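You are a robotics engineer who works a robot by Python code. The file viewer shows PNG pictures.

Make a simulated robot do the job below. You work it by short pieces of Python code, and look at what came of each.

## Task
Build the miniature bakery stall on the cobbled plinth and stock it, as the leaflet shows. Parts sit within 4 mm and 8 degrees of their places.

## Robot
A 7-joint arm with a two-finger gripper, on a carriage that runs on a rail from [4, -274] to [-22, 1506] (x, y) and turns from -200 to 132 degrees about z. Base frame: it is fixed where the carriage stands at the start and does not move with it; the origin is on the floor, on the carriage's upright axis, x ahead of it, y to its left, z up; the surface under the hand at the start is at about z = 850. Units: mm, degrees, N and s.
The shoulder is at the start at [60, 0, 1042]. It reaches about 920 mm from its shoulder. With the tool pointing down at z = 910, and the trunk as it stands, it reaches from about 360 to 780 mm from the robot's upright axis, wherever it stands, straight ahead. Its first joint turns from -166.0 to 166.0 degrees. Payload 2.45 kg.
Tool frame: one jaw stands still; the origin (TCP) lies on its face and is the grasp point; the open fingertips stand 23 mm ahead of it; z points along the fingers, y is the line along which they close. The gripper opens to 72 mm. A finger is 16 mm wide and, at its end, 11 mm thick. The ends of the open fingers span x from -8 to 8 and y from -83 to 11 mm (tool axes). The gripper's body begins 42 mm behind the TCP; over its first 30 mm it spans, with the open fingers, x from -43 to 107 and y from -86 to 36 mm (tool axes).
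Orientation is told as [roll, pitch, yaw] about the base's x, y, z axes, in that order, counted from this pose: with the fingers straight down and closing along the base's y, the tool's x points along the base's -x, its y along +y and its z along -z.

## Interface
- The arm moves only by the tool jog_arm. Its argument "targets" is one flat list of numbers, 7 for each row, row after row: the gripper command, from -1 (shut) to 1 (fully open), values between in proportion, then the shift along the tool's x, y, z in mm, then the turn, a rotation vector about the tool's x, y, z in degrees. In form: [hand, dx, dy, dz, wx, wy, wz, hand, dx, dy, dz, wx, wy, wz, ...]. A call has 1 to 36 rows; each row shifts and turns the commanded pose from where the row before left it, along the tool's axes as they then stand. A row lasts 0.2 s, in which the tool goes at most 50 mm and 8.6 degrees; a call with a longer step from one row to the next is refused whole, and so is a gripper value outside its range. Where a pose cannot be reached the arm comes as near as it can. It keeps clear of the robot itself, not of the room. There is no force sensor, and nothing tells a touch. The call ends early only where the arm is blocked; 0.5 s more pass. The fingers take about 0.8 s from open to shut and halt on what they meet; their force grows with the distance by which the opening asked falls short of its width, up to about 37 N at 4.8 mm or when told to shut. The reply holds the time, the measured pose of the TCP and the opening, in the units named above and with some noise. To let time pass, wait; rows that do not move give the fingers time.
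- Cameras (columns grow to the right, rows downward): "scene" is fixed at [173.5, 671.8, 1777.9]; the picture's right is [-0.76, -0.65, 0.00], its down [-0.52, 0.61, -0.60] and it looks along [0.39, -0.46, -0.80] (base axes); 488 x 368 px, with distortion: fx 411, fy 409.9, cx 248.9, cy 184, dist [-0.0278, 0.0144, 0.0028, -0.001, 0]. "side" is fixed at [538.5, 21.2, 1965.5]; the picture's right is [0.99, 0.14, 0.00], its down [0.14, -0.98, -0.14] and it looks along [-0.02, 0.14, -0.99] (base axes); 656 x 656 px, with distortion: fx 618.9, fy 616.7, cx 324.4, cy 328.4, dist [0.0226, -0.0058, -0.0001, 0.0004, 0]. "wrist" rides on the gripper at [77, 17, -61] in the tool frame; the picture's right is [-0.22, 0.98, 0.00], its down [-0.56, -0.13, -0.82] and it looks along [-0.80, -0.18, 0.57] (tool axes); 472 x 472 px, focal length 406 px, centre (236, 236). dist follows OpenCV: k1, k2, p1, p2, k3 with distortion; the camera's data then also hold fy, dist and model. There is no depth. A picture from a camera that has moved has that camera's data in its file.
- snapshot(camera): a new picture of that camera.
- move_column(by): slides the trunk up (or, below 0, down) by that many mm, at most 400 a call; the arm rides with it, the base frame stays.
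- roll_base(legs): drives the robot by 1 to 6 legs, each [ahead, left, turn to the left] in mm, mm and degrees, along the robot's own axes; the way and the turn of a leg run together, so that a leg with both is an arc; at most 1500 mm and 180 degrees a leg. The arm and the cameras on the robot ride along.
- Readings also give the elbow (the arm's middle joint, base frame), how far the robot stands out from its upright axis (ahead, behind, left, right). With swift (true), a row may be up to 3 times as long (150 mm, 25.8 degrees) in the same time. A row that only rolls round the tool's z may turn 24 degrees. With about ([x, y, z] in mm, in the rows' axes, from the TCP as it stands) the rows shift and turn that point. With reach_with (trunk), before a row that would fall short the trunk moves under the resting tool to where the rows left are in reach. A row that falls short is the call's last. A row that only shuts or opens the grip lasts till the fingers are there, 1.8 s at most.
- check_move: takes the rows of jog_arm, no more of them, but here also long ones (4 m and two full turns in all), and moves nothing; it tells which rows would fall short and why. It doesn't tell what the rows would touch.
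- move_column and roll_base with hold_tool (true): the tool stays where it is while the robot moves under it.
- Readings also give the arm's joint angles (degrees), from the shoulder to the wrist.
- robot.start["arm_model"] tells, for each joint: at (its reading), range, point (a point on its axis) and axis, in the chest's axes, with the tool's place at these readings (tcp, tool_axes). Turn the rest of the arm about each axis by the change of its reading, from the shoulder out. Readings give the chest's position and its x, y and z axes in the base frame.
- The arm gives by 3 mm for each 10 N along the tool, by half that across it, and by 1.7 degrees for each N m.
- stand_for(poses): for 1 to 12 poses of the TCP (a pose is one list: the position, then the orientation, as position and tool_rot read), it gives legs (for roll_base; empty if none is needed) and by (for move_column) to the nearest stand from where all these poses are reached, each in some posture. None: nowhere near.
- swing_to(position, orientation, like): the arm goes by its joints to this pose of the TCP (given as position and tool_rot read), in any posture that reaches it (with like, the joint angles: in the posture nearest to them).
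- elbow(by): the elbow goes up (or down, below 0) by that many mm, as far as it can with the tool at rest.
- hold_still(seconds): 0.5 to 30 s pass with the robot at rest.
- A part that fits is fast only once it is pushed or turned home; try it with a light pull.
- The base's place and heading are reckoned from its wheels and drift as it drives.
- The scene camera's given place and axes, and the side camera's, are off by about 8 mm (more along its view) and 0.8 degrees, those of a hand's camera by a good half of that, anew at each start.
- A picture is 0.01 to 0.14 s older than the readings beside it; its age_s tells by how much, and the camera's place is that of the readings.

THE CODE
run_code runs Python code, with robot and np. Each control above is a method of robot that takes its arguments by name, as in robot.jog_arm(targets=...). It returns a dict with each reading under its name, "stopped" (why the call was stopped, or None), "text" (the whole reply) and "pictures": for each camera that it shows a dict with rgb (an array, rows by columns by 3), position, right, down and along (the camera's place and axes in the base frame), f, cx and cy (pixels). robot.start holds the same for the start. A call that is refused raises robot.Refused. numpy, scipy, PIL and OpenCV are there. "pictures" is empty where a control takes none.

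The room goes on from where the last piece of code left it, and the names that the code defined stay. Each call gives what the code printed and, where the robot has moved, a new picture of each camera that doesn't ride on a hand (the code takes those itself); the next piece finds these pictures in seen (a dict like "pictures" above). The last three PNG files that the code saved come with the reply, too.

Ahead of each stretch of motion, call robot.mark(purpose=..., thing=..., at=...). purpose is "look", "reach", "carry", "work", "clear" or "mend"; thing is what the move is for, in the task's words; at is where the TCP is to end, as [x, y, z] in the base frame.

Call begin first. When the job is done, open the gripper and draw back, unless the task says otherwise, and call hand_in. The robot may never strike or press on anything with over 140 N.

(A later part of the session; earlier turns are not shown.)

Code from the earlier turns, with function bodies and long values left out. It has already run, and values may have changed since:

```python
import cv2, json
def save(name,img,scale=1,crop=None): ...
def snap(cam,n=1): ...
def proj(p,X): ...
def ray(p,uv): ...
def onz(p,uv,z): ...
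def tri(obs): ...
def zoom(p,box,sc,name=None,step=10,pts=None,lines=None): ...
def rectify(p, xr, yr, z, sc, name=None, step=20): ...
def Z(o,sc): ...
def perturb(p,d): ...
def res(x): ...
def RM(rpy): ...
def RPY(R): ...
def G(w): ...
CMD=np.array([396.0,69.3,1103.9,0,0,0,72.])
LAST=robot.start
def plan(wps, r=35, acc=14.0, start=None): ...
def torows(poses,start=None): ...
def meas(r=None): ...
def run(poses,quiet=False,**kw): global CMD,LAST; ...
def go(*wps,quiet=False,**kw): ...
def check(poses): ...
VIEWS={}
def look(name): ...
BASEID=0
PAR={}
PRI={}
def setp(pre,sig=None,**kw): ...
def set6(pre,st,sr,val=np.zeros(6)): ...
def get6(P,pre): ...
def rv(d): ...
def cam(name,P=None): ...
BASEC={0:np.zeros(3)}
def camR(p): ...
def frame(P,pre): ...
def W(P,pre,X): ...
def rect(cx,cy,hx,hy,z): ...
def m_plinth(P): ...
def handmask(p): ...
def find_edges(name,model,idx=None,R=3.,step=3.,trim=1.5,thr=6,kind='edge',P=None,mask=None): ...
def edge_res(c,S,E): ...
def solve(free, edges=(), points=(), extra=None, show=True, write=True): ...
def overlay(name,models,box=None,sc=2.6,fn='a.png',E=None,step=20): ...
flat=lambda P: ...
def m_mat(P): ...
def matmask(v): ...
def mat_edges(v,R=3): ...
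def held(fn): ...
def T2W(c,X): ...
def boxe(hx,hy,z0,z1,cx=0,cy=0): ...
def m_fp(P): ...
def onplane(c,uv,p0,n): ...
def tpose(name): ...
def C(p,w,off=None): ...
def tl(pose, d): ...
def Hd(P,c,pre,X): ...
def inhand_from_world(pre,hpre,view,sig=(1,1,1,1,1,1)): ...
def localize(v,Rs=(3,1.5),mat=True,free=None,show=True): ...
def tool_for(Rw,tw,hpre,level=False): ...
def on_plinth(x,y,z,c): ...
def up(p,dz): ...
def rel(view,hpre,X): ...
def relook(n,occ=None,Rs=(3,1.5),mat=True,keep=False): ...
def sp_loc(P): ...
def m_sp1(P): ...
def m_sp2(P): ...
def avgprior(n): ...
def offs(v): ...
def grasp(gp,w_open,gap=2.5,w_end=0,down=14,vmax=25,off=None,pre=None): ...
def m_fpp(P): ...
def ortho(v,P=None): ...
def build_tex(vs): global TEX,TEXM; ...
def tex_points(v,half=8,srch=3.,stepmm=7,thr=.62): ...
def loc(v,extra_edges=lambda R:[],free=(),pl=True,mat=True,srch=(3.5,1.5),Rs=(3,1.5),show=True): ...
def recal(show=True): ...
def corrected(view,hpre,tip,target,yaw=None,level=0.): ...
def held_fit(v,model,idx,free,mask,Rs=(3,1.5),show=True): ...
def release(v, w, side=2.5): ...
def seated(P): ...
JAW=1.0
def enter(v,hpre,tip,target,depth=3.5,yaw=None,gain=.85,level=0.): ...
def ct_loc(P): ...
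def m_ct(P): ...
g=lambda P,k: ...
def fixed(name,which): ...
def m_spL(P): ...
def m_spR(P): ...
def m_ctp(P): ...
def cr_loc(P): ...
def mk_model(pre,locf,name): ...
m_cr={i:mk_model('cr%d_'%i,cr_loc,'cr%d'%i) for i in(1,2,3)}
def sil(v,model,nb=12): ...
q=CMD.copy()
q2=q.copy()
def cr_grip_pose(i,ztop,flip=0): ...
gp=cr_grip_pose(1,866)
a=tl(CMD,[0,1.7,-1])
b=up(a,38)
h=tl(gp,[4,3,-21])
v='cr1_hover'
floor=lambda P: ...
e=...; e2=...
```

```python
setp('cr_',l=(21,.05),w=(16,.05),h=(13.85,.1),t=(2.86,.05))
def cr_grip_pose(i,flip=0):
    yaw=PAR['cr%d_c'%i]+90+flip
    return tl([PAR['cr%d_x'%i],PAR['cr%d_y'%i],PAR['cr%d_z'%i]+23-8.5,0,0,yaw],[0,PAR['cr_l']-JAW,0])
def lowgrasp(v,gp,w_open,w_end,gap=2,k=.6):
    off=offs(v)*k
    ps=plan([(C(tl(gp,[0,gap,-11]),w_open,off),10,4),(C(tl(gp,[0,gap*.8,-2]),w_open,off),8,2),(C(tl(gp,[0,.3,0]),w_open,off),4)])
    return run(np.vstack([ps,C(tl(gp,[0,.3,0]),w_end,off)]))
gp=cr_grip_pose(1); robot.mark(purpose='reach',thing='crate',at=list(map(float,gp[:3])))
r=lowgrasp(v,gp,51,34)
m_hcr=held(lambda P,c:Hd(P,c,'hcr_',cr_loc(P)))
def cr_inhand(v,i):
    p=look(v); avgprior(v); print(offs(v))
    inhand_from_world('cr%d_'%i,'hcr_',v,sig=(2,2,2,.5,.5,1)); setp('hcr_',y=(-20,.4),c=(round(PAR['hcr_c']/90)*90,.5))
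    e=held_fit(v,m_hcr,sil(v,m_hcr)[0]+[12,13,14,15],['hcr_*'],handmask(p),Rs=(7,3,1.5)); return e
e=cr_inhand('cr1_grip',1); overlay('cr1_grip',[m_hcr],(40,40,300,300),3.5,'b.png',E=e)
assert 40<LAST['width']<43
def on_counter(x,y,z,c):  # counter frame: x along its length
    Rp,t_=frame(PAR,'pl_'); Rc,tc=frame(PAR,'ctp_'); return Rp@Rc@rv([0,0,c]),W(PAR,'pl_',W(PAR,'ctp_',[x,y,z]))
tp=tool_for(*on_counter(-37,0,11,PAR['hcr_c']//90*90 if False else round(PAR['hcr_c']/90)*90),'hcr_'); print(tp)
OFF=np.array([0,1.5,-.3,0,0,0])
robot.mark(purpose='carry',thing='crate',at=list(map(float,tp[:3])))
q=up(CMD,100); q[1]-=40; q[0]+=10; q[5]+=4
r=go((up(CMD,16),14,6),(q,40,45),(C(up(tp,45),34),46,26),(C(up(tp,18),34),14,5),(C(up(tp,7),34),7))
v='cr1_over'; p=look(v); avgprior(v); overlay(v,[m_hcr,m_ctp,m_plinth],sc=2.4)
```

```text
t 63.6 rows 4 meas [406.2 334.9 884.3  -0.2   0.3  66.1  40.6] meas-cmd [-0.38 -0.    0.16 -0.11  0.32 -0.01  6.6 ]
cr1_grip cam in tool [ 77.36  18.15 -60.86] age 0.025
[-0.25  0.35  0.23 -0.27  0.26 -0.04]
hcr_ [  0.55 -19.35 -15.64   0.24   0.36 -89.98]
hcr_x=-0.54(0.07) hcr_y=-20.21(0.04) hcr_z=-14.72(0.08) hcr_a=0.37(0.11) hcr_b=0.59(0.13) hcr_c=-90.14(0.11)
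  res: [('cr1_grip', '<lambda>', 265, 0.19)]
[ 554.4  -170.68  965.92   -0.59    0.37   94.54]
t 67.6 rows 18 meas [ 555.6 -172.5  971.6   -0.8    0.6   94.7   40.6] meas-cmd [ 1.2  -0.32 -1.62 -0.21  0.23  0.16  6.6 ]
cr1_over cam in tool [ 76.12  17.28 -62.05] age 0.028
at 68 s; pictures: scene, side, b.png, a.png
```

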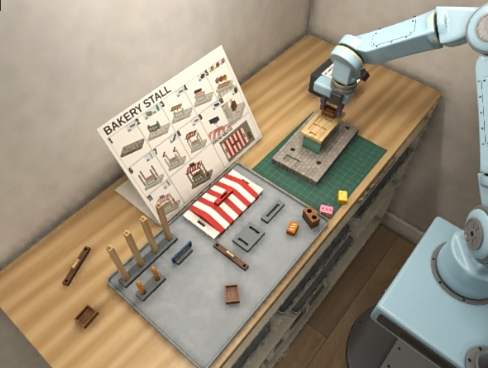

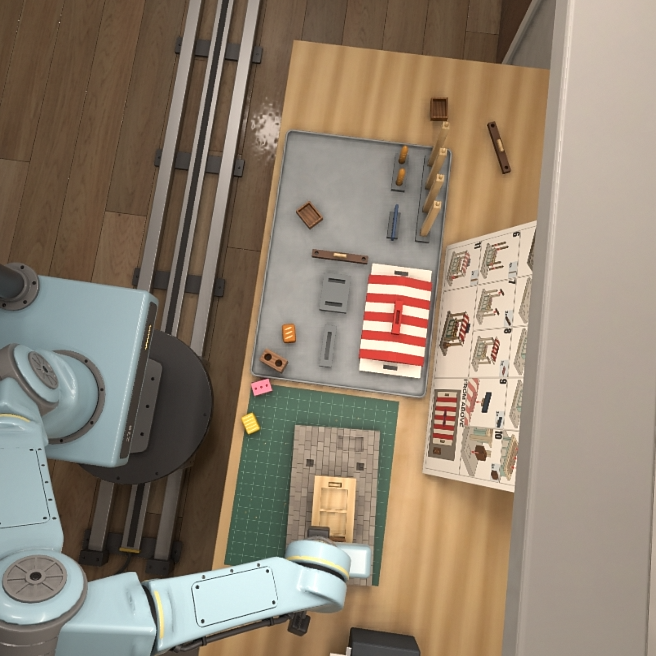

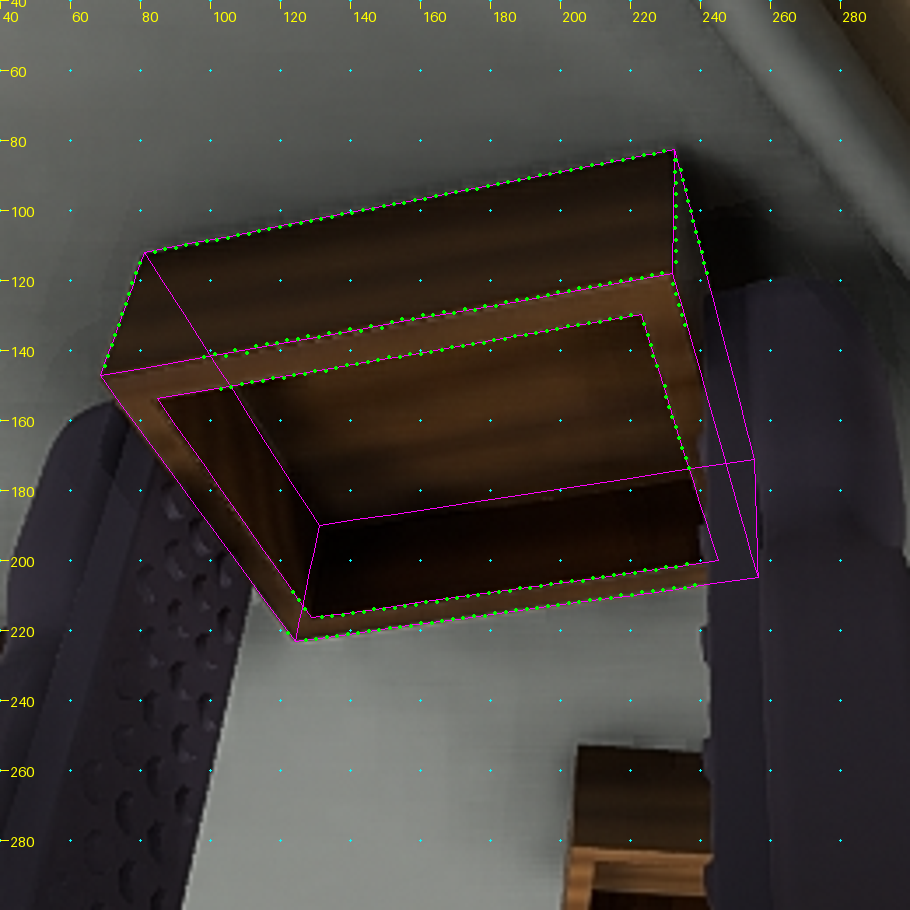

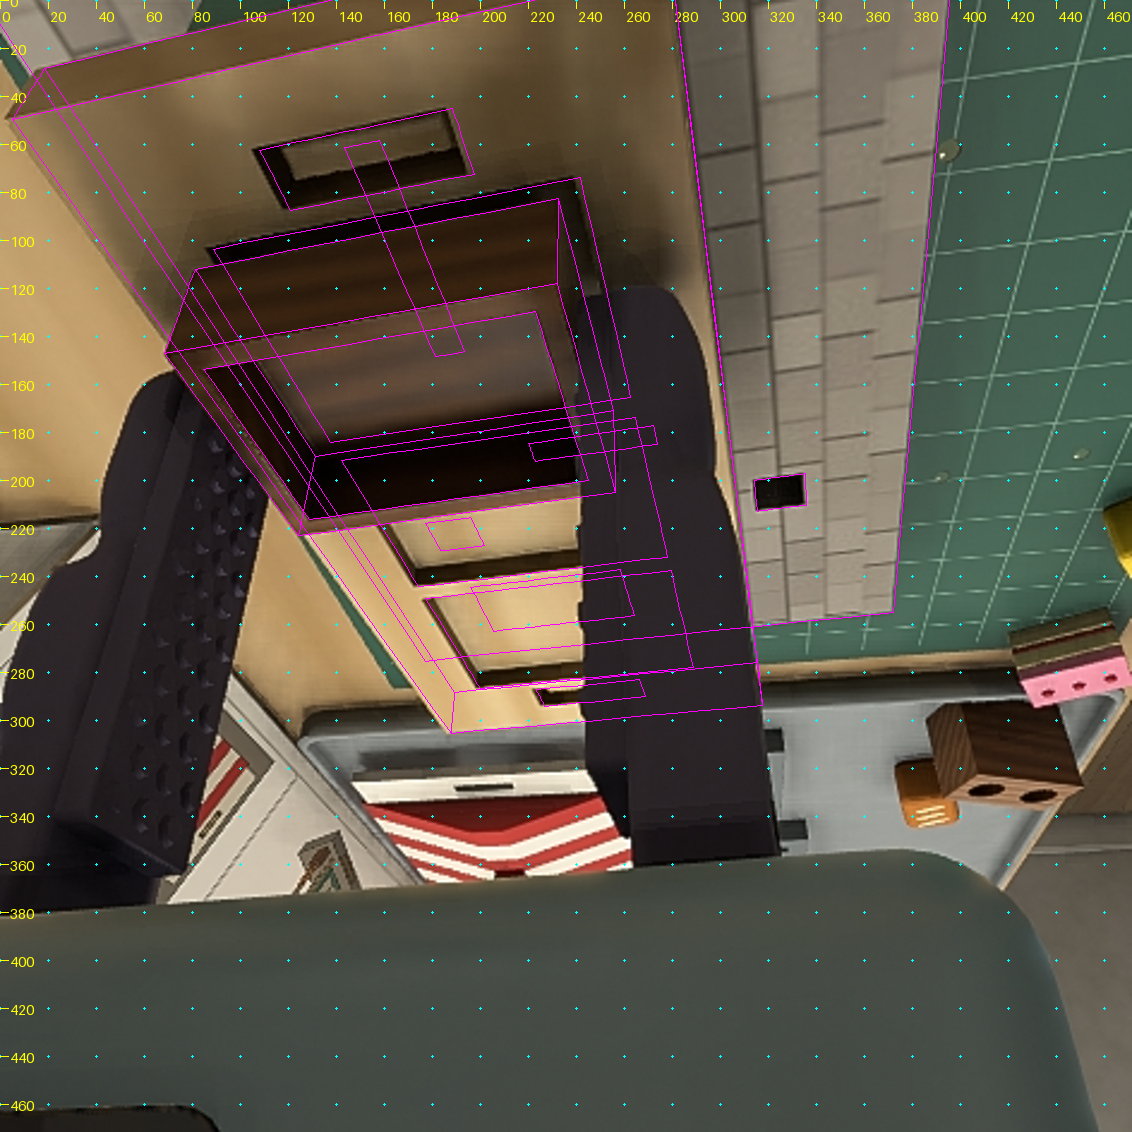

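```python
def hull(v,model,grow=4):
    c=cam(v); S=model(PAR,c) if getattr(model,'held',0) else model(PAR); X=S.reshape(-1,3); X=X[(X-c['position'])@c['along']>10]
    uv=np.clip(proj(c,X),-3000,3000); uv=np.vstack([uv+d for d in([grow,0],[-grow,0],[0,grow],[0,-grow])])
    return cv2.convexHull(uv.astype(np.int32))[:,0]
def maskof(v,polys,base=None):
    p=VIEWS[v]; keep=p.pop('occ',None); m0=p.pop('_m',None); p['occ']=polys; m=handmask(p).copy(); p.pop('_m'); p.pop('occ')
    if keep is not None: p['occ']=keep
    if m0 is not None: p['_m']=m0
    return m
def relc(v,hpre,X):
    Rc,tc=frame(PAR,'ctp_'); return (rel(v,hpre,X)-tc)@Rc
def m_stall(P): return W(P,'pl_',boxe(34,72,0,68))
def loc_counter(v,heldm,others=(),free=('ctp_x','ctp_y','ctp_c'),Rs=(3,1.5)):
    p=VIEWS[v]; occ=([hull(v,heldm,3)] if heldm else [])+[hull(v,m) for m in others]; p.pop('_m',None); p['occ']=occ+[hull(v,m_stall)]
    m=maskof(v,occ)
    return loc(v,lambda R:[(v,m_ctp,find_edges(v,m_ctp,[0,1,2,3]+list(range(12,32)),R=R,mask=m),.25)],free=free,Rs=Rs,show=bool(free))
def cr_state(v,others=(),free=('ctp_x','ctp_y','ctp_c')):
    e=held_fit(v,m_hcr,sil(v,m_hcr)[0]+[12,13,14,15],['hcr_*'],maskof(v,[]),Rs=(2.5,1.5))
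    ed,_=loc_counter(v,m_hcr,others,free)
    X=relc(v,'hcr_',[[0,0,-13.85],[21,16,-13.85],[21,-16,-13.85],[-21,16,-13.85],[-21,-16,-13.85]]); print(X); return X
X=cr_state(v)
```

```text
hcr_x=-0.67(0.07) hcr_y=-20.13(0.04) hcr_z=-14.47(0.09) hcr_a=0.07(0.11) hcr_b=0.65(0.13) hcr_c=-90.06(0.11)
  res: [('cr1_over', '<lambda>', 221, 0.21)]
ctp_x=0.95(0.08) ctp_y=0.15(0.08) ctp_c=90.01(0.03)
  res: [('cr1_over', 'm_plinth', 116, 0.15), ('cr1_over', 'm_mat', 258, 0.1), ('cr1_over', 'm_ctp', 407, 0.26)]
  tex 88 med px [0.2  0.04]
  true [ 555.71 -171.12  971.82   -0.9     0.39   94.64] true-cmd [ 1.3   1.06 -1.39 -0.3   0.02  0.1 ] v [-0.42 -0.51 -1.22  0.02  0.06  0.1 ] sd [0.09 0.07 0.06 0.02 0.03 0.02]
[[-37.53  -1.04   3.41]
 [-21.47 -21.99   3.41]
 [-53.47 -22.08   3.59]
 [-21.59  20.01   3.23]
 [-53.59  19.92   3.41]]
at 68 s; pictures: none, as the robot has not moved
```

```python
def nudge(v,err_world,dz,decay=.3,vmax=3.5,h=None):
    """take out a sideways error (world) in the first part of a descent by dz"""
    d=-np.asarray(err_world,float)[:2]+decay*(offs(v)[:2]-BIAS[:2])
    q=CMD.copy(); q[:2]+=d; h=min(1.5,abs(dz)/2) if h is None else h; print('  nudge',d,dz)
    return go((up(q,-h),2.5,.4),(up(q,dz),vmax))
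BIAS=np.array([0,.3,-.5])
def c2w(d): return (frame(PAR,'pl_')[0]@frame(PAR,'ctp_')[0]@np.r_[d[:2],0])
robot.mark(purpose='work',thing='crate',at=list(map(float,tp[:3])))
nudge(v,c2w(X[0]-[-37,0,0]),-X[0,2]-3.8)
v='cr1_in'; p=look(v); avgprior(v); X=cr_state(v,free=())
overlay(v,[],(40,20,300,260),4)
```

```text
nudge [-0.68  0.68] -7.209251997465048
t 68.5 rows 3 meas [ 554.6 -171.2  966.4   -0.8    0.5   94.7   40.6] meas-cmd [ 0.88  0.3   0.39 -0.21  0.13  0.16  6.6 ]
cr1_in cam in tool [ 76.57  16.36 -59.67] age 0.029
hcr_x=-0.53(0.09) hcr_y=-20.18(0.05) hcr_z=-14.59(0.10) hcr_a=0.17(0.12) hcr_b=0.58(0.14) hcr_c=-90.09(0.12)
  res: [('cr1_in', '<lambda>', 181, 0.23)]
  tex 84 med px [0.21 0.04]
  true [ 554.59 -170.09  965.59   -0.87    0.38   94.63] true-cmd [ 0.87  1.41 -0.42 -0.28  0.01  0.08] v [-1.47 -0.23  0.32  0.07  0.01  0.09] sd [0.02 0.03 0.04 0.02 0.02 0.02]
[[-36.25  -0.06  -2.95]
 [-20.21 -21.02  -2.9 ]
 [-52.21 -21.09  -2.79]
 [-20.29  20.98  -3.12]
 [-52.29  20.91  -3.  ]]
at 69 s; pictures: scene, side, a.png
```

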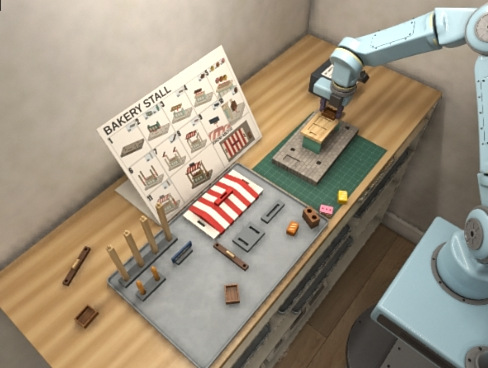

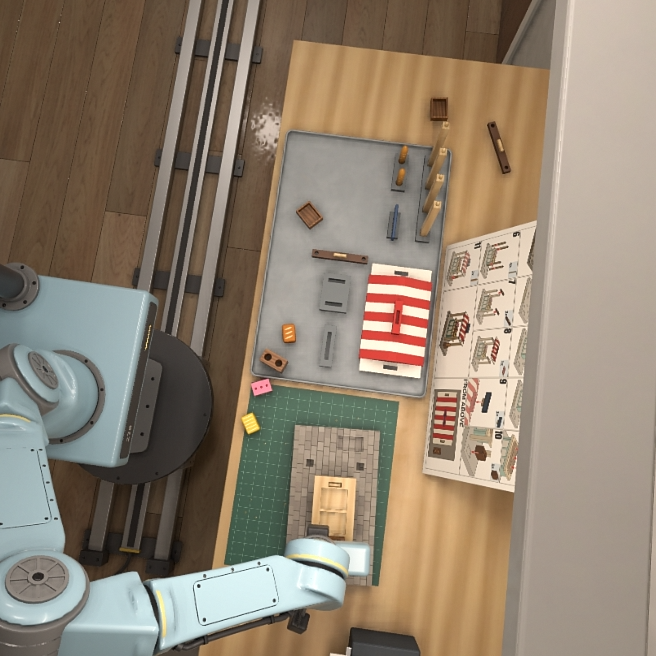

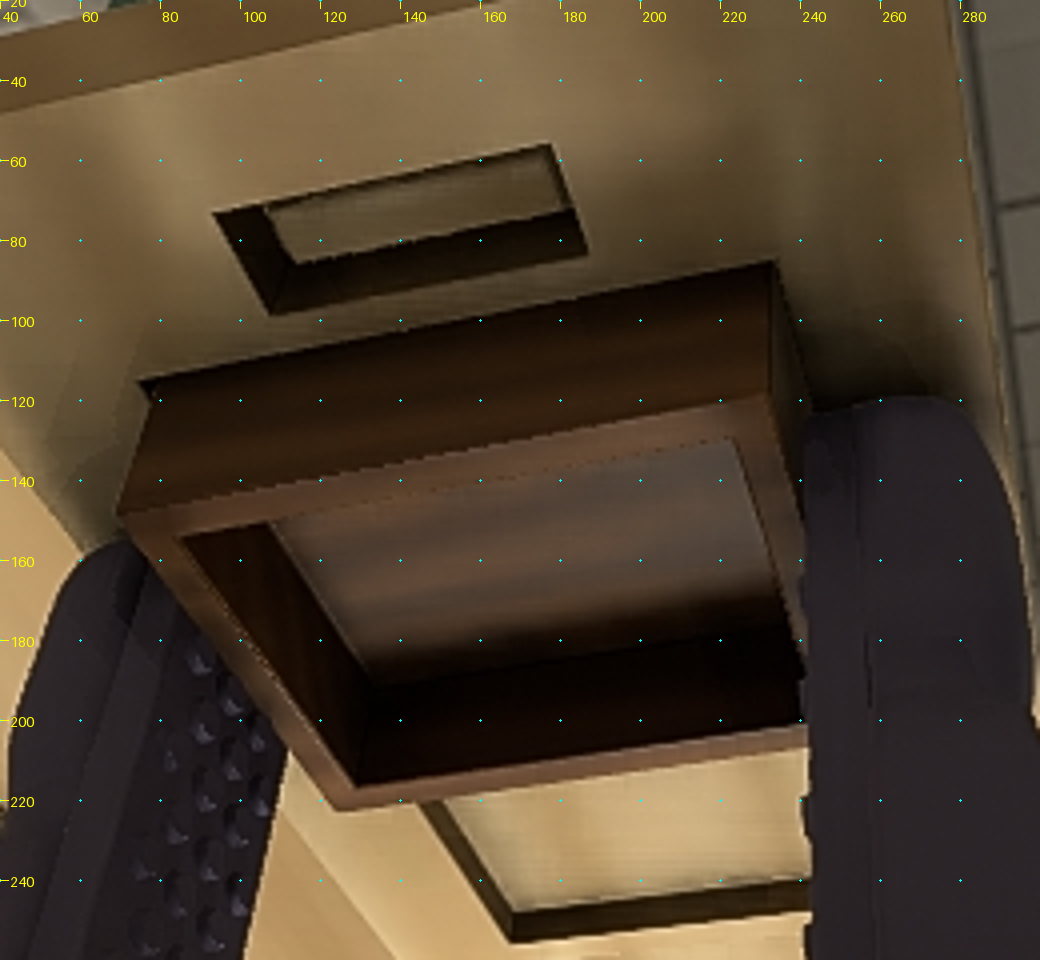

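```python
def keep_in_counter(pre,v,hpre):
    X=relc(v,hpre,[[0,0,0],[10,0,0]]); d=X[1]-X[0]
    setp(pre,x=(X[0,0],.5),y=(X[0,1],.5),z=(X[0,2],.3),c=(np.degrees(np.arctan2(d[1],d[0])),1))
def cmodel(pre,locf,name):
    f=lambda P:W(P,'pl_',W(P,'ctp_',W(P,pre,locf(P)))); f.__name__=name; return f
keep_in_counter('crL_','cr1_in','hcr_'); m_crL=cmodel('crL_',cr_loc,'crL')
def letgo(w):
    q=CMD.copy(); q[6]=w; return run([q],quiet=True)
robot.mark(purpose='clear',thing='crate',at=[553,-170,1000]); letgo(51)
gp=cr_grip_pose(2); robot.mark(purpose='reach',thing='crate',at=list(map(float,gp[:3])))
OFF=np.array([-.8,1,-.5,0,0,0]); a=tl(CMD,[0,2.2,-2]); b=up(a,36); h=tl(gp,[3,3,-19])
r=go((a,5,1),(b,25,18),(C(up(h,60)+[10,-35,0,0,0,3],51),46,40),(C(up(h,12),51),20,6),(C(h,51),10))
def cr_fit(v,i,Rs=(6,3,1.5)):
    setp('cr%d_'%i,x=(PAR['cr%d_x'%i],3),y=(PAR['cr%d_y'%i],3),z=(PAR['cr%d_z'%i],2),c=(PAR['cr%d_c'%i],3))
    for R_ in Rs:
        e=find_edges(v,m_cr[i],sil(v,m_cr[i])[1]+([12,13,14,15] if R_<4 else []),R=R_,thr=4); solve(['cr%d_*'%i],edges=[(v,m_cr[i],e,.3)],show=R_<2)
    return e
v='cr2_hover'; p=look(v); avgprior(v); print(offs(v)); e=cr_fit(v,2); overlay(v,[m_cr[2]],sc=1.6,fn='b.png',E=e)
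c=cam(v); assert np.median(np.abs(edge_res(c,m_cr[2](PAR),e)))<.3 and len(e)>150 and abs(PAR['cr2_z']-868.9)<2
gp=cr_grip_pose(2); r=lowgrasp(v,gp,51,34)
e=cr_inhand('cr2_grip',2); assert 40<LAST['width']<43
tp=tool_for(*on_counter(0,0,11,-90),'hcr_'); print(tp)
OFF=np.array([.7,1.2,-.8,0,0,0])
robot.mark(purpose='carry',thing='crate',at=list(map(float,tp[:3])))
q=up(CMD,100); q[1]-=40; q[0]+=10; q[5]+=5
r=go((up(CMD,16),14,6),(q,40,45),(C(up(tp,45),34),46,26),(C(up(tp,20),34),14,5),(C(up(tp,6.5),34),7))
v='cr2_over'; p=look(v); avgprior(v); X=cr_state(v,[m_crL]); overlay(v,[m_hcr,m_ctp,m_crL],sc=2)
```

```text
t 73.3 rows 19 meas [430.7 419.1 901.9   0.    0.   46.4  51. ] meas-cmd [-3.03  2.65 -0.96  0.    0.   -0.01  0.  ]
cr2_hover cam in tool [ 77.34  16.25 -59.6 ] age 0.016
[-2.07  2.26 -1.52 -0.14 -0.06 -0.09]
cr2_x=451.11(0.07) cr2_y=402.50(0.02) cr2_z=868.44(0.08) cr2_c=-43.36(0.10)
  res: [('cr2_hover', 'cr2', 259, 0.12)]
t 75.2 rows 4 meas [436.5 414.3 883.   -0.1  -0.1  46.8  40.6] meas-cmd [-1.09 -0.77 -0.86 -0.18 -0.14  0.1   6.6 ]
cr2_grip cam in tool [ 74.79  18.73 -60.66] age 0.034
[-0.27  0.71 -0.94 -0.24 -0.15  0.11]
hcr_ [ -0.28 -19.11 -14.53  -0.12   0.16 -90.16]
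hcr_x=0.29(0.07) hcr_y=-20.25(0.04) hcr_z=-14.06(0.09) hcr_a=-0.01(0.11) hcr_b=0.90(0.12) hcr_c=-90.00(0.11)
  res: [('cr2_grip', '<lambda>', 254, 0.19)]
[ 551.81 -134.83  965.15   -0.9    -0.01   94.42]
t 79.5 rows 19 meas [ 548.9 -135.2  972.1   -0.9   -0.1   94.1   40.6] meas-cmd [-2.21  0.83 -0.35  0.   -0.09 -0.32  6.6 ]
cr2_over cam in tool [ 78.25  17.8  -60.92] age 0.021
hcr_x=0.21(0.08) hcr_y=-20.20(0.05) hcr_z=-13.91(0.10) hcr_a=-0.28(0.11) hcr_b=0.80(0.13) hcr_c=-89.91(0.12)
  res: [('cr2_over', '<lambda>', 173, 0.17)]
ctp_x=0.89(0.09) ctp_y=0.03(0.09) ctp_c=89.98(0.05)
  res: [('cr2_over', 'm_plinth', 83, 0.15), ('cr2_over', 'm_mat', 234, 0.12), ('cr2_over', 'm_ctp', 163, 0.15)]
  tex 73 med px [0.17 0.03]
  true [ 548.92 -135.03  972.29   -0.97   -0.04   94.09] true-cmd [-2.18  1.   -0.17 -0.06 -0.03 -0.33] v [-0.09  0.68  0.16 -0.04  0.05  0.09] sd [0.1  0.1  0.07 0.03 0.04 0.03]
[[ -0.1    2.84   4.46]
 [ 15.82 -18.22   4.45]
 [-16.18 -18.1    4.59]
 [ 15.98  23.78   4.33]
 [-16.02  23.9    4.46]]
at 79 s; pictures: scene, side, b.png, a.png
```

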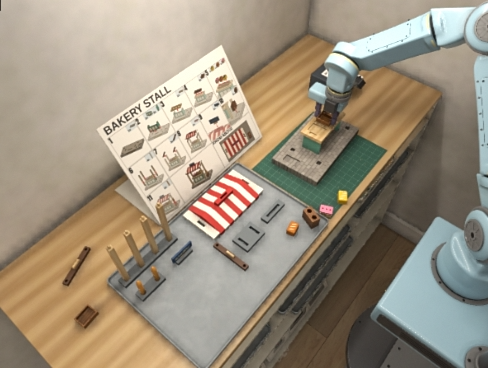

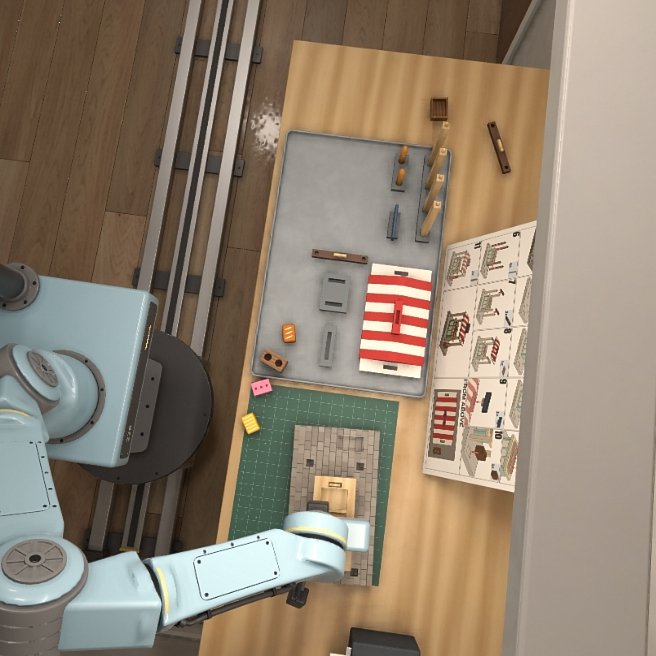

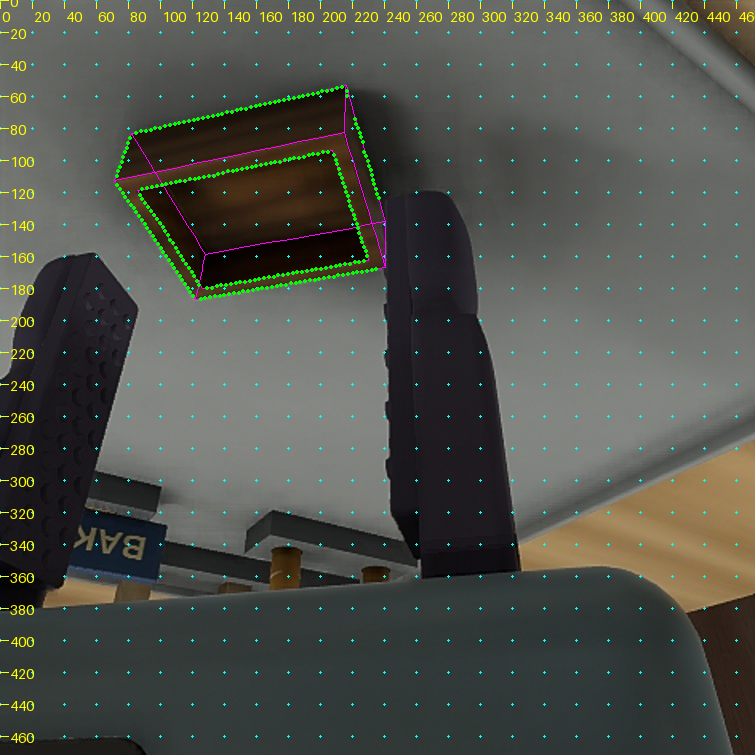

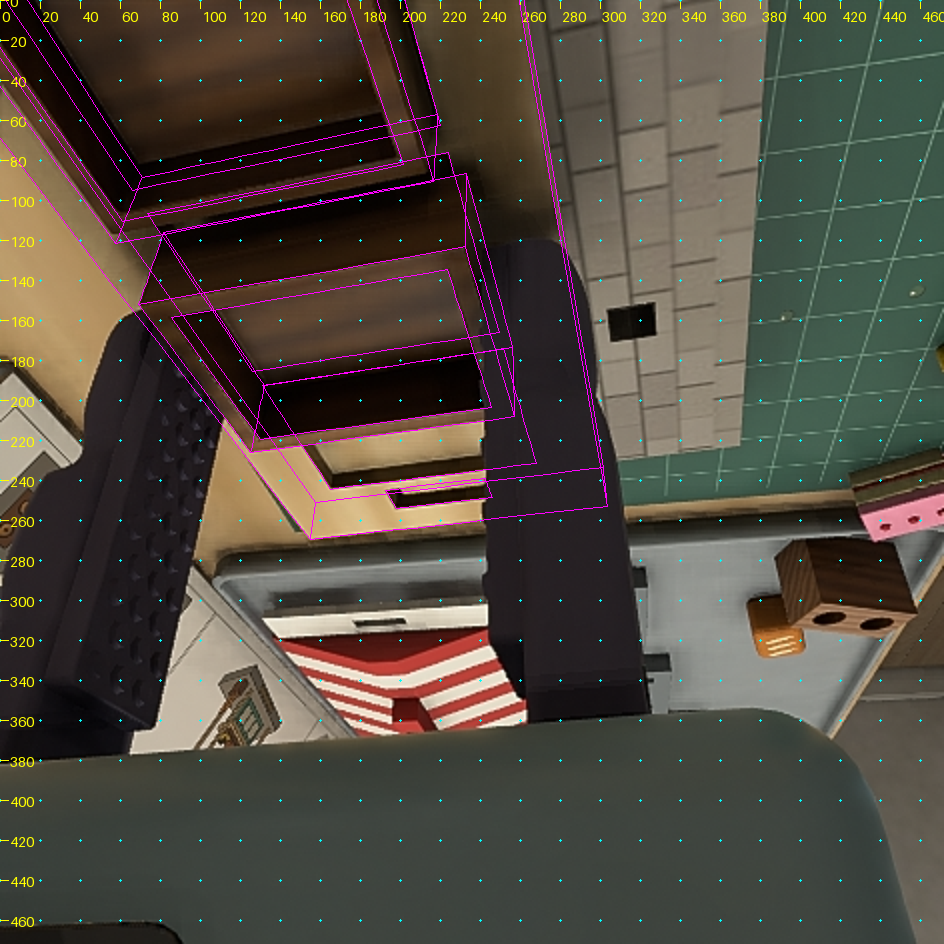

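```python
robot.mark(purpose='work',thing='crate',at=list(map(float,tp[:3])))
nudge(v,c2w(X[0]),-X[0,2]+1.3,decay=.35)
v='cr2_over2'; p=look(v); avgprior(v); X=cr_state(v,[m_crL],free=())
if np.abs(X[0,:2]).max()<1.3:
    nudge(v,c2w(X[0]),-X[0,2]-3.8,decay=.15,h=min(.7,max(X[0,2]-.5,.1)))
    v='cr2_in'; p=look(v); avgprior(v); X=cr_state(v,[m_crL],free=())
overlay(v,[],(20,20,300,280),3.5)
```

```text
nudge [2.06 0.56] -3.1583090870278285
t 80.2 rows 2 meas [ 551.7 -135.6  968.2   -0.9    0.    94.6   40.6] meas-cmd [-1.47 -0.13 -1.1   0.    0.01  0.18  6.6 ]
cr2_over2 cam in tool [ 76.36  17.53 -61.08] age 0.038
hcr_x=0.27(0.08) hcr_y=-20.21(0.04) hcr_z=-13.97(0.09) hcr_a=-0.21(0.11) hcr_b=0.82(0.13) hcr_c=-90.03(0.12)
  res: [('cr2_over2', '<lambda>', 173, 0.16)]
  tex 73 med px [0.18 0.05]
  true [ 551.83 -134.52  968.34   -0.98   -0.04   94.58] true-cmd [-1.34  0.95 -0.96 -0.07 -0.03  0.16] v [-0.05 -0.35 -0.08  0.04  0.06  0.03] sd [0.04 0.08 0.05 0.03 0.02 0.02]
[[  0.44  -0.11   0.45]
 [ 16.5  -21.06   0.46]
 [-15.5  -21.15   0.56]
 [ 16.38  20.94   0.34]
 [-15.62  20.85   0.44]]
  nudge [-0.27 -0.35] -4.249678764046666
t 81.0 rows 2 meas [ 551.2 -137.3  964.2   -0.9    0.    94.6   40.6] meas-cmd [-1.69 -1.48 -0.85  0.    0.01  0.18  6.6 ]
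cr2_in cam in tool [ 77.29  15.99 -61.16] age 0.022
hcr_x=0.27(0.09) hcr_y=-20.20(0.05) hcr_z=-13.97(0.10) hcr_a=-0.15(0.11) hcr_b=0.87(0.14) hcr_c=-90.05(0.12)
  res: [('cr2_in', '<lambda>', 168, 0.19)]
  tex 76 med px [0.32 0.31]
  true [ 551.99 -136.02  964.73   -1.13    0.08   94.65] true-cmd [-0.9  -0.21 -0.31 -0.23  0.09  0.24] v [-0.87  0.65  0.24 -0.06 -0.17  0.08] sd [0.04 0.08 0.06 0.03 0.02 0.02]
[[ -1.09  -0.21  -3.1 ]
 [ 14.98 -21.15  -3.07]
 [-17.02 -21.26  -2.94]
 [ 14.83  20.85  -3.26]
 [-17.17  20.73  -3.13]]
at 81 s; pictures: scene, side, a.png
```

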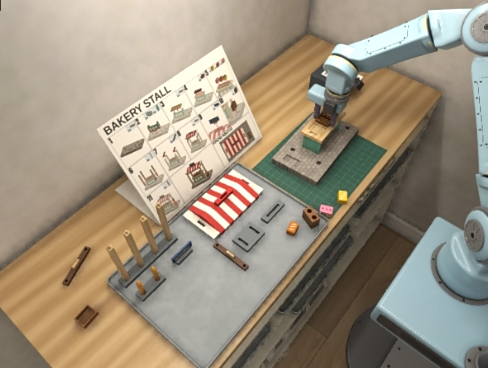

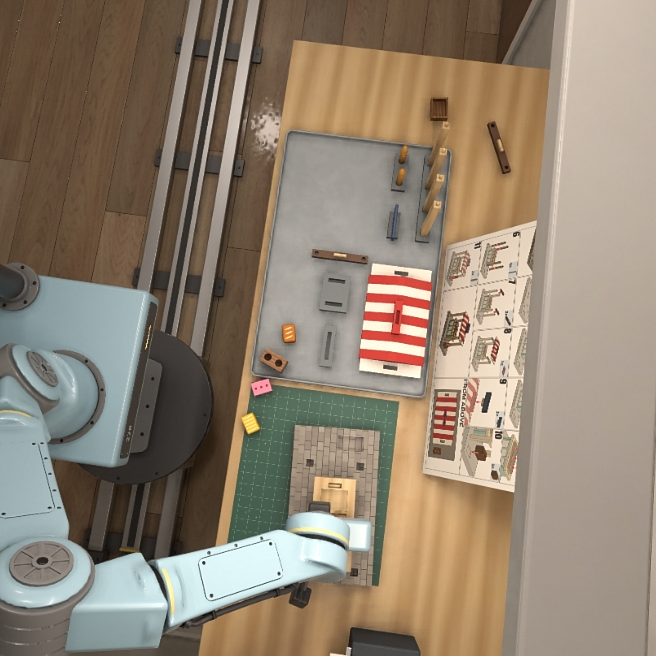

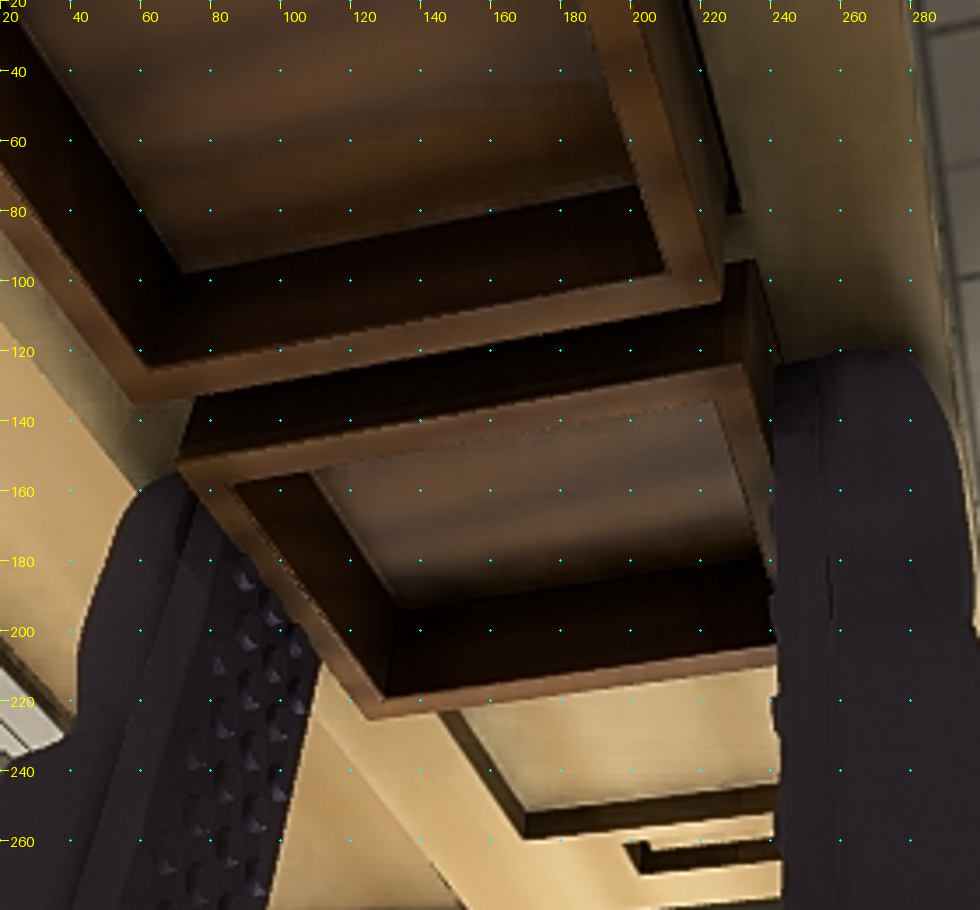

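```python
keep_in_counter('crM_','cr2_in','hcr_'); PAR['crM_x']=0; m_crM=cmodel('crM_',cr_loc,'crM')
robot.mark(purpose='clear',thing='crate',at=[550,-136,1003]); letgo(51)
a=tl(CMD,[0,2.2,-2]); b=up(a,36)
r=go((a,5,1),(b,25))
def roll(dy,**kw):
    global CMD,LAST,BASEID
    b0=np.array(LAST['robot x, y, heading']); c0=np.array(LAST['chest position']); m0=meas()
    r=robot.roll_base(legs=[[-.0146*dy,float(dy),0]],**kw); LAST=r; print(r['text'])
    b1=np.array(r['robot x, y, heading']); c1=np.array(r['chest position'])
    ax=np.array(r['chest axes']); dh=b1[2]-b0[2]
    CMD=CMD.copy(); CMD[:2]=(rv([0,0,dh])@(CMD[:3]-c0))[:2]+c1[:2]; CMD[5]+=dh
    print('base',b1-b0,'chest',c1-c0,'tcp',meas()-m0,'meas-cmd',meas()-CMD)
    BASEID+=1; BASEC[BASEID]=np.r_[c1[:2],0]
    set6('base%d'%BASEID,4,.02); PRI['base%dz'%BASEID]=(0,.3); PRI['base%dc'%BASEID]=(0,.4)
    return r
robot.mark(purpose='reach',thing='crate',at=[665,674,877])
r=roll(315)
v='roll1'; p=look(v); avgprior(v); overlay(v,[m_cr[3]],sc=2)
```

```text
t 82.7 rows 4 meas [ 550.1 -136.5 1002.7   -1.     0.    94.6   50.7] meas-cmd [-0.57 -0.51 -0.31 -0.1   0.01  0.18 -0.3 ]
time_s: 85.1
position: [545.5, 186.6, 1003.4]
tool_rot: [-0.8, -0.1, 94.8]
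width: 50.7
joint angles: [48.7, 39.4, 49.3, 101.6, -53.2, 64.5, -97.0]
elbow: [259.3, 131.0, 1339.6]
trunk travel left (down, up): [-525.0, 65.0]
robot x, y, heading: [-4.3, 323.7, 0.3]
stands out: [628.0, 228.0, 1396.0, 806.0]
chest position: [-4.3, 320.1, 1043.1]
chest axes: [[1.0, 0.003, 0.0001], [-0.003, 1.0, 0.0], [-0.0001, 0.0, 1.0]]
base [ -5.  325.7   0.5] chest [ -5.5 320.7   0.1] tcp [ -4.6 323.1   0.7   0.2  -0.1   0.2   0. ] meas-cmd [-0.83 -2.91  0.39  0.1  -0.09 -0.12 -0.3 ]
roll1 cam in tool [ 75.97  16.98 -60.78] age 0.032
at 85 s; pictures: scene, side, a.png
```

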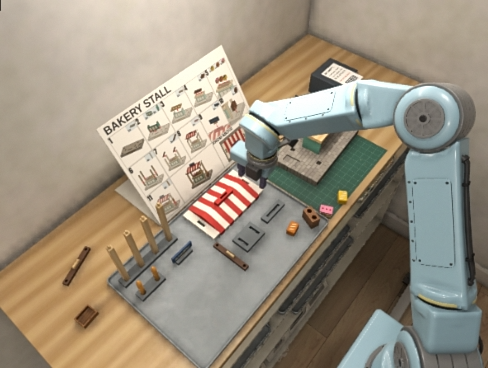

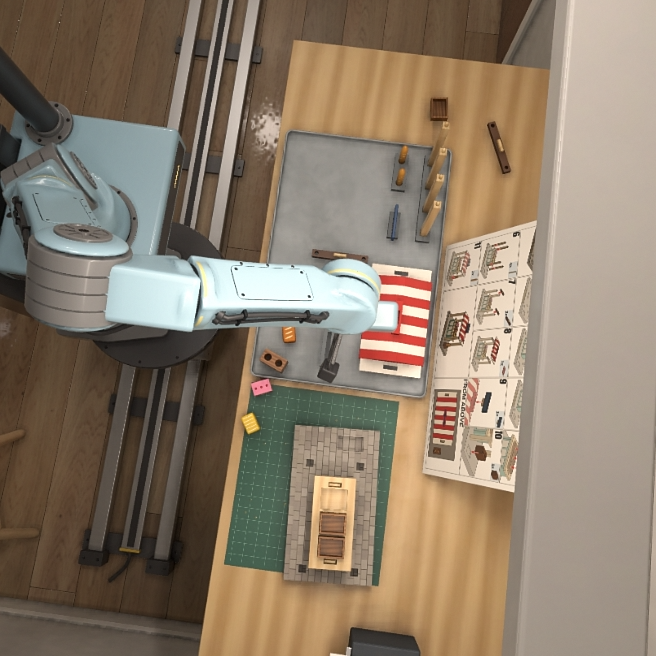

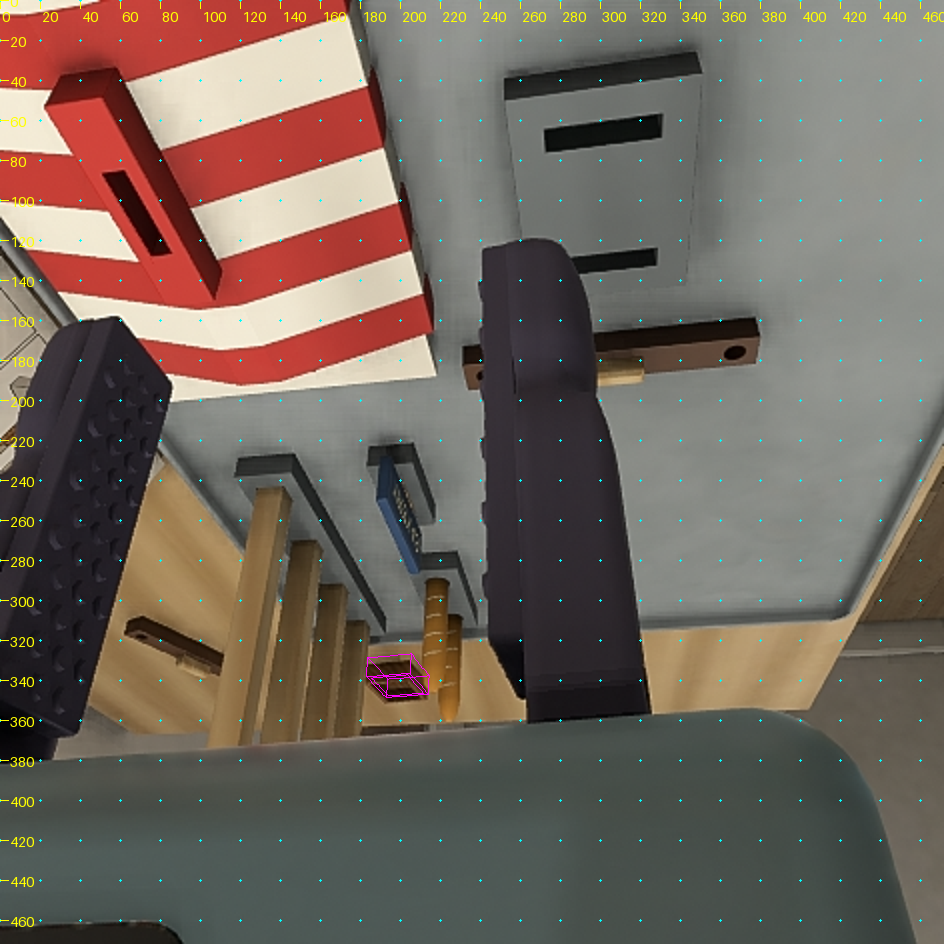

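```python
c1=np.array(LAST['chest position']); CMD[:2]=(rv([0,0,-.328])@(CMD[:3]-c1))[:2]+c1[:2]; CMD[5]-=.328; print(meas()-CMD); VIEWS['roll1']['cmd']=CMD.copy()
def heading(r): a=np.array(r['chest axes']); return np.degrees(np.arctan2(a[0,1],a[0,0]))
def roll(dy,**kw):
    global CMD,LAST,BASEID
    h0=heading(LAST); c0=np.array(LAST['chest position']); m0=meas()
    r=robot.roll_base(legs=[[-.0146*dy,float(dy),0]],**kw); LAST=r
    c1=np.array(r['chest position']); dh=heading(r)-h0
    CMD=CMD.copy(); CMD[:2]=(rv([0,0,dh])@(CMD[:3]-c0))[:2]+c1[:2]; CMD[5]+=dh
    print('t',r['time_s'],r['stopped'],'chest',c1,heading(r),'tcp moved',meas()-m0,'meas-cmd',meas()-CMD)
    old=get6(PAR,'base%d'%BASEID)
    BASEID+=1; BASEC[BASEID]=np.r_[c1[:2],0]
    set6('base%d'%BASEID,4,.02,old); PRI['base%dz'%BASEID]=(0,.3); PRI['base%dc'%BASEID]=(0,.4)
    return r
PAR['cr3_z']=863
gp=cr_grip_pose(3); gp[5]-=180; gp=cr_grip_pose(3,-180); print(gp)
h=tl(gp,[4,3,-22]); OFF=np.zeros(6)
ps=plan([([565,610,1003,0,0,22,53],46,70),(C(up(h,75),53),40,30),(C(up(h,12),53),20,6),(C(h,53),10)])
print(len(ps),check(ps))
```

```text
[-0.07  0.24  0.39  0.1  -0.09  0.21 -0.3 ]
[665.04 673.84 877.5    0.     0.     6.62]
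18 every row is in reach
at 85 s; pictures: scene, side
```

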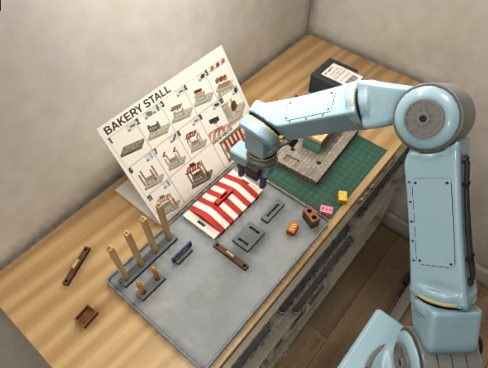

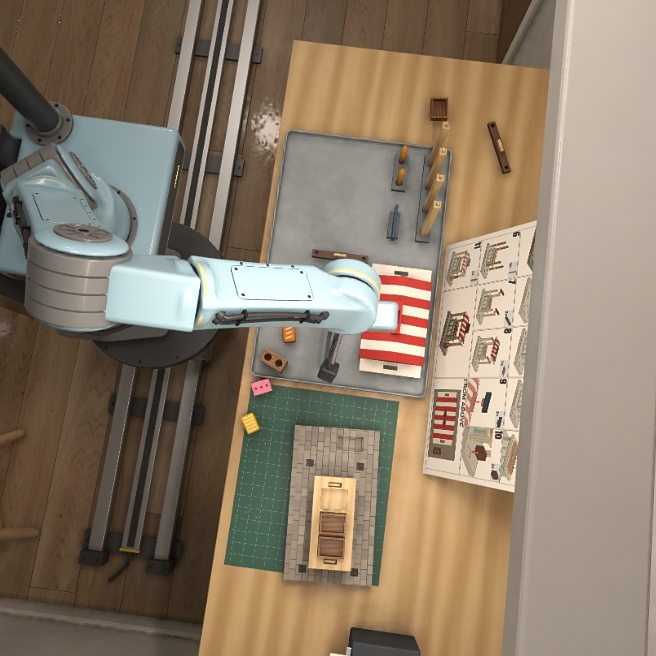

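```python
r=run(ps); print(r['elbow'],r['joint angles'])
v='cr3_hover'; p=look(v); avgprior(v); print(offs(v)); overlay(v,[m_cr[3]],sc=2)
```

```text
t 89.2 rows 18 meas [661.6 678.6 898.7   0.   -0.2   6.7  52.9] meas-cmd [ 0.87  2.24 -0.8   0.   -0.2   0.08 -0.1 ]
[409.8, 484.0, 1161.0] [-21.6, 68.3, 25.8, 45.8, -49.3, 82.6, 10.8]
cr3_hover cam in tool [ 78.85  18.65 -61.38] age 0.022
[ 0.43  2.62 -0.56  0.08 -0.22  0.03]
at 89 s; pictures: scene, side, a.png
```

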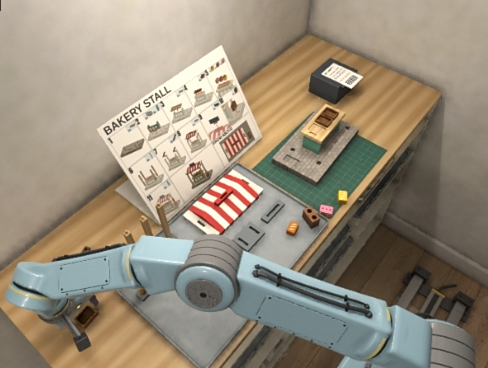

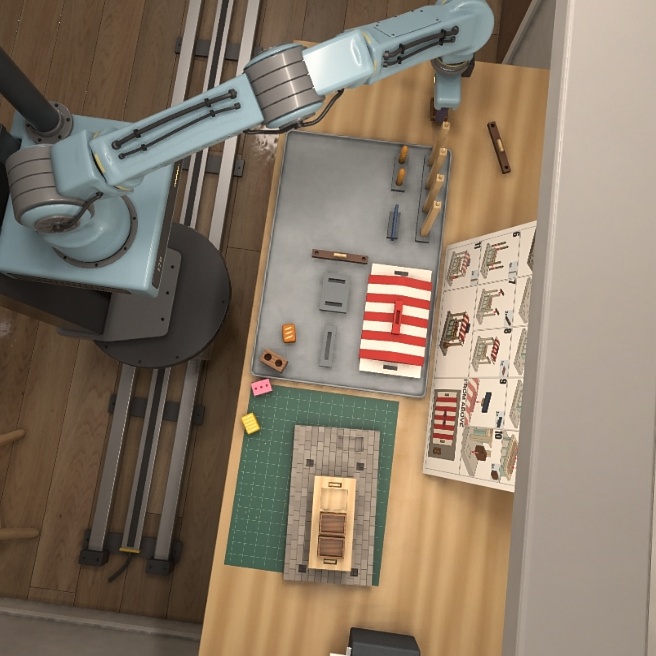

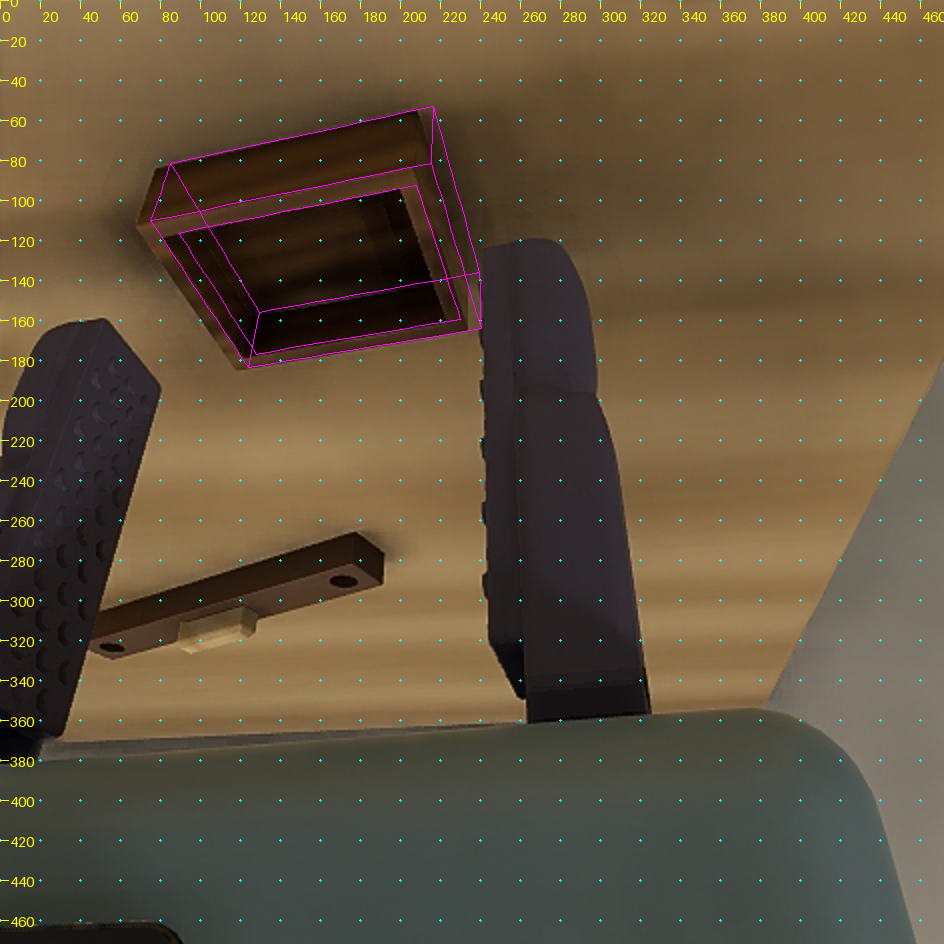

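```python
PAR['cr3_y']-=2.5
e=cr_fit(v,3); c=cam(v); assert np.median(np.abs(edge_res(c,m_cr[3](PAR),e)))<.3 and len(e)>150 and abs(PAR['cr3_z']-863)<2.5
gp=cr_grip_pose(3,-180); robot.mark(purpose='reach',thing='crate',at=list(map(float,gp[:3])))
r=lowgrasp(v,gp,52,34)
e=cr_inhand('cr3_grip',3); assert 40<LAST['width']<43
tp=tool_for(*on_counter(37,0,11,round(PAR['hcr_c']/90)*90),'hcr_'); print(tp)
OFF=np.array([0,1,-.5,0,0,0])
ps=plan([(up(CMD,16),14,6),([640,672,985,0,0,12,34],40,40),([550,600,1005,0,0,28,34],46,60),(C(up(tp,48),34),46,26),(C(up(tp,17),34),14)])
print(len(ps),check(ps))
robot.mark(purpose='carry',thing='crate',at=list(map(float,tp[:3])))
r=run(ps)
v='cr3_over'; p=look(v); avgprior(v); overlay(v,[m_hcr,m_ctp,m_crM,m_plinth],sc=2.2)
```

```text
cr3_x=667.50(0.06) cr3_y=651.69(0.03) cr3_z=863.39(0.07) cr3_c=97.00(0.09)
  res: [('cr3_hover', 'cr3', 253, 0.11)]
t 91.2 rows 4 meas [663.4 672.6 877.9  -0.2   0.3   7.2  40.8] meas-cmd [-1.36  2.33 -0.33 -0.15  0.17  0.21  6.8 ]
cr3_grip cam in tool [ 75.88  17.6  -59.77] age 0.047
[-0.28  2.31 -0.9  -0.15  0.17  0.16]
hcr_ [  0.47 -21.05 -14.01  -0.3   -0.2   89.86]
hcr_x=-0.21(0.08) hcr_y=-20.29(0.05) hcr_z=-13.78(0.10) hcr_a=-0.45(0.11) hcr_b=-0.39(0.14) hcr_c=90.01(0.12)
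  res: [('cr3_grip', '<lambda>', 243, 0.17)]
[548.97 -97.44 965.06  -0.39   0.45  94.38]
24 every row is in reach
t 96.5 rows 24 meas [550.1 -97.5 984.8  -0.4   0.8  94.3  40.8] meas-cmd [ 1.13  0.94  2.24 -0.01  0.35 -0.08  6.8 ]
cr3_over cam in tool [ 77.99  18.01 -60.54] age 0.045
at 96 s; pictures: scene, side, a.png
```

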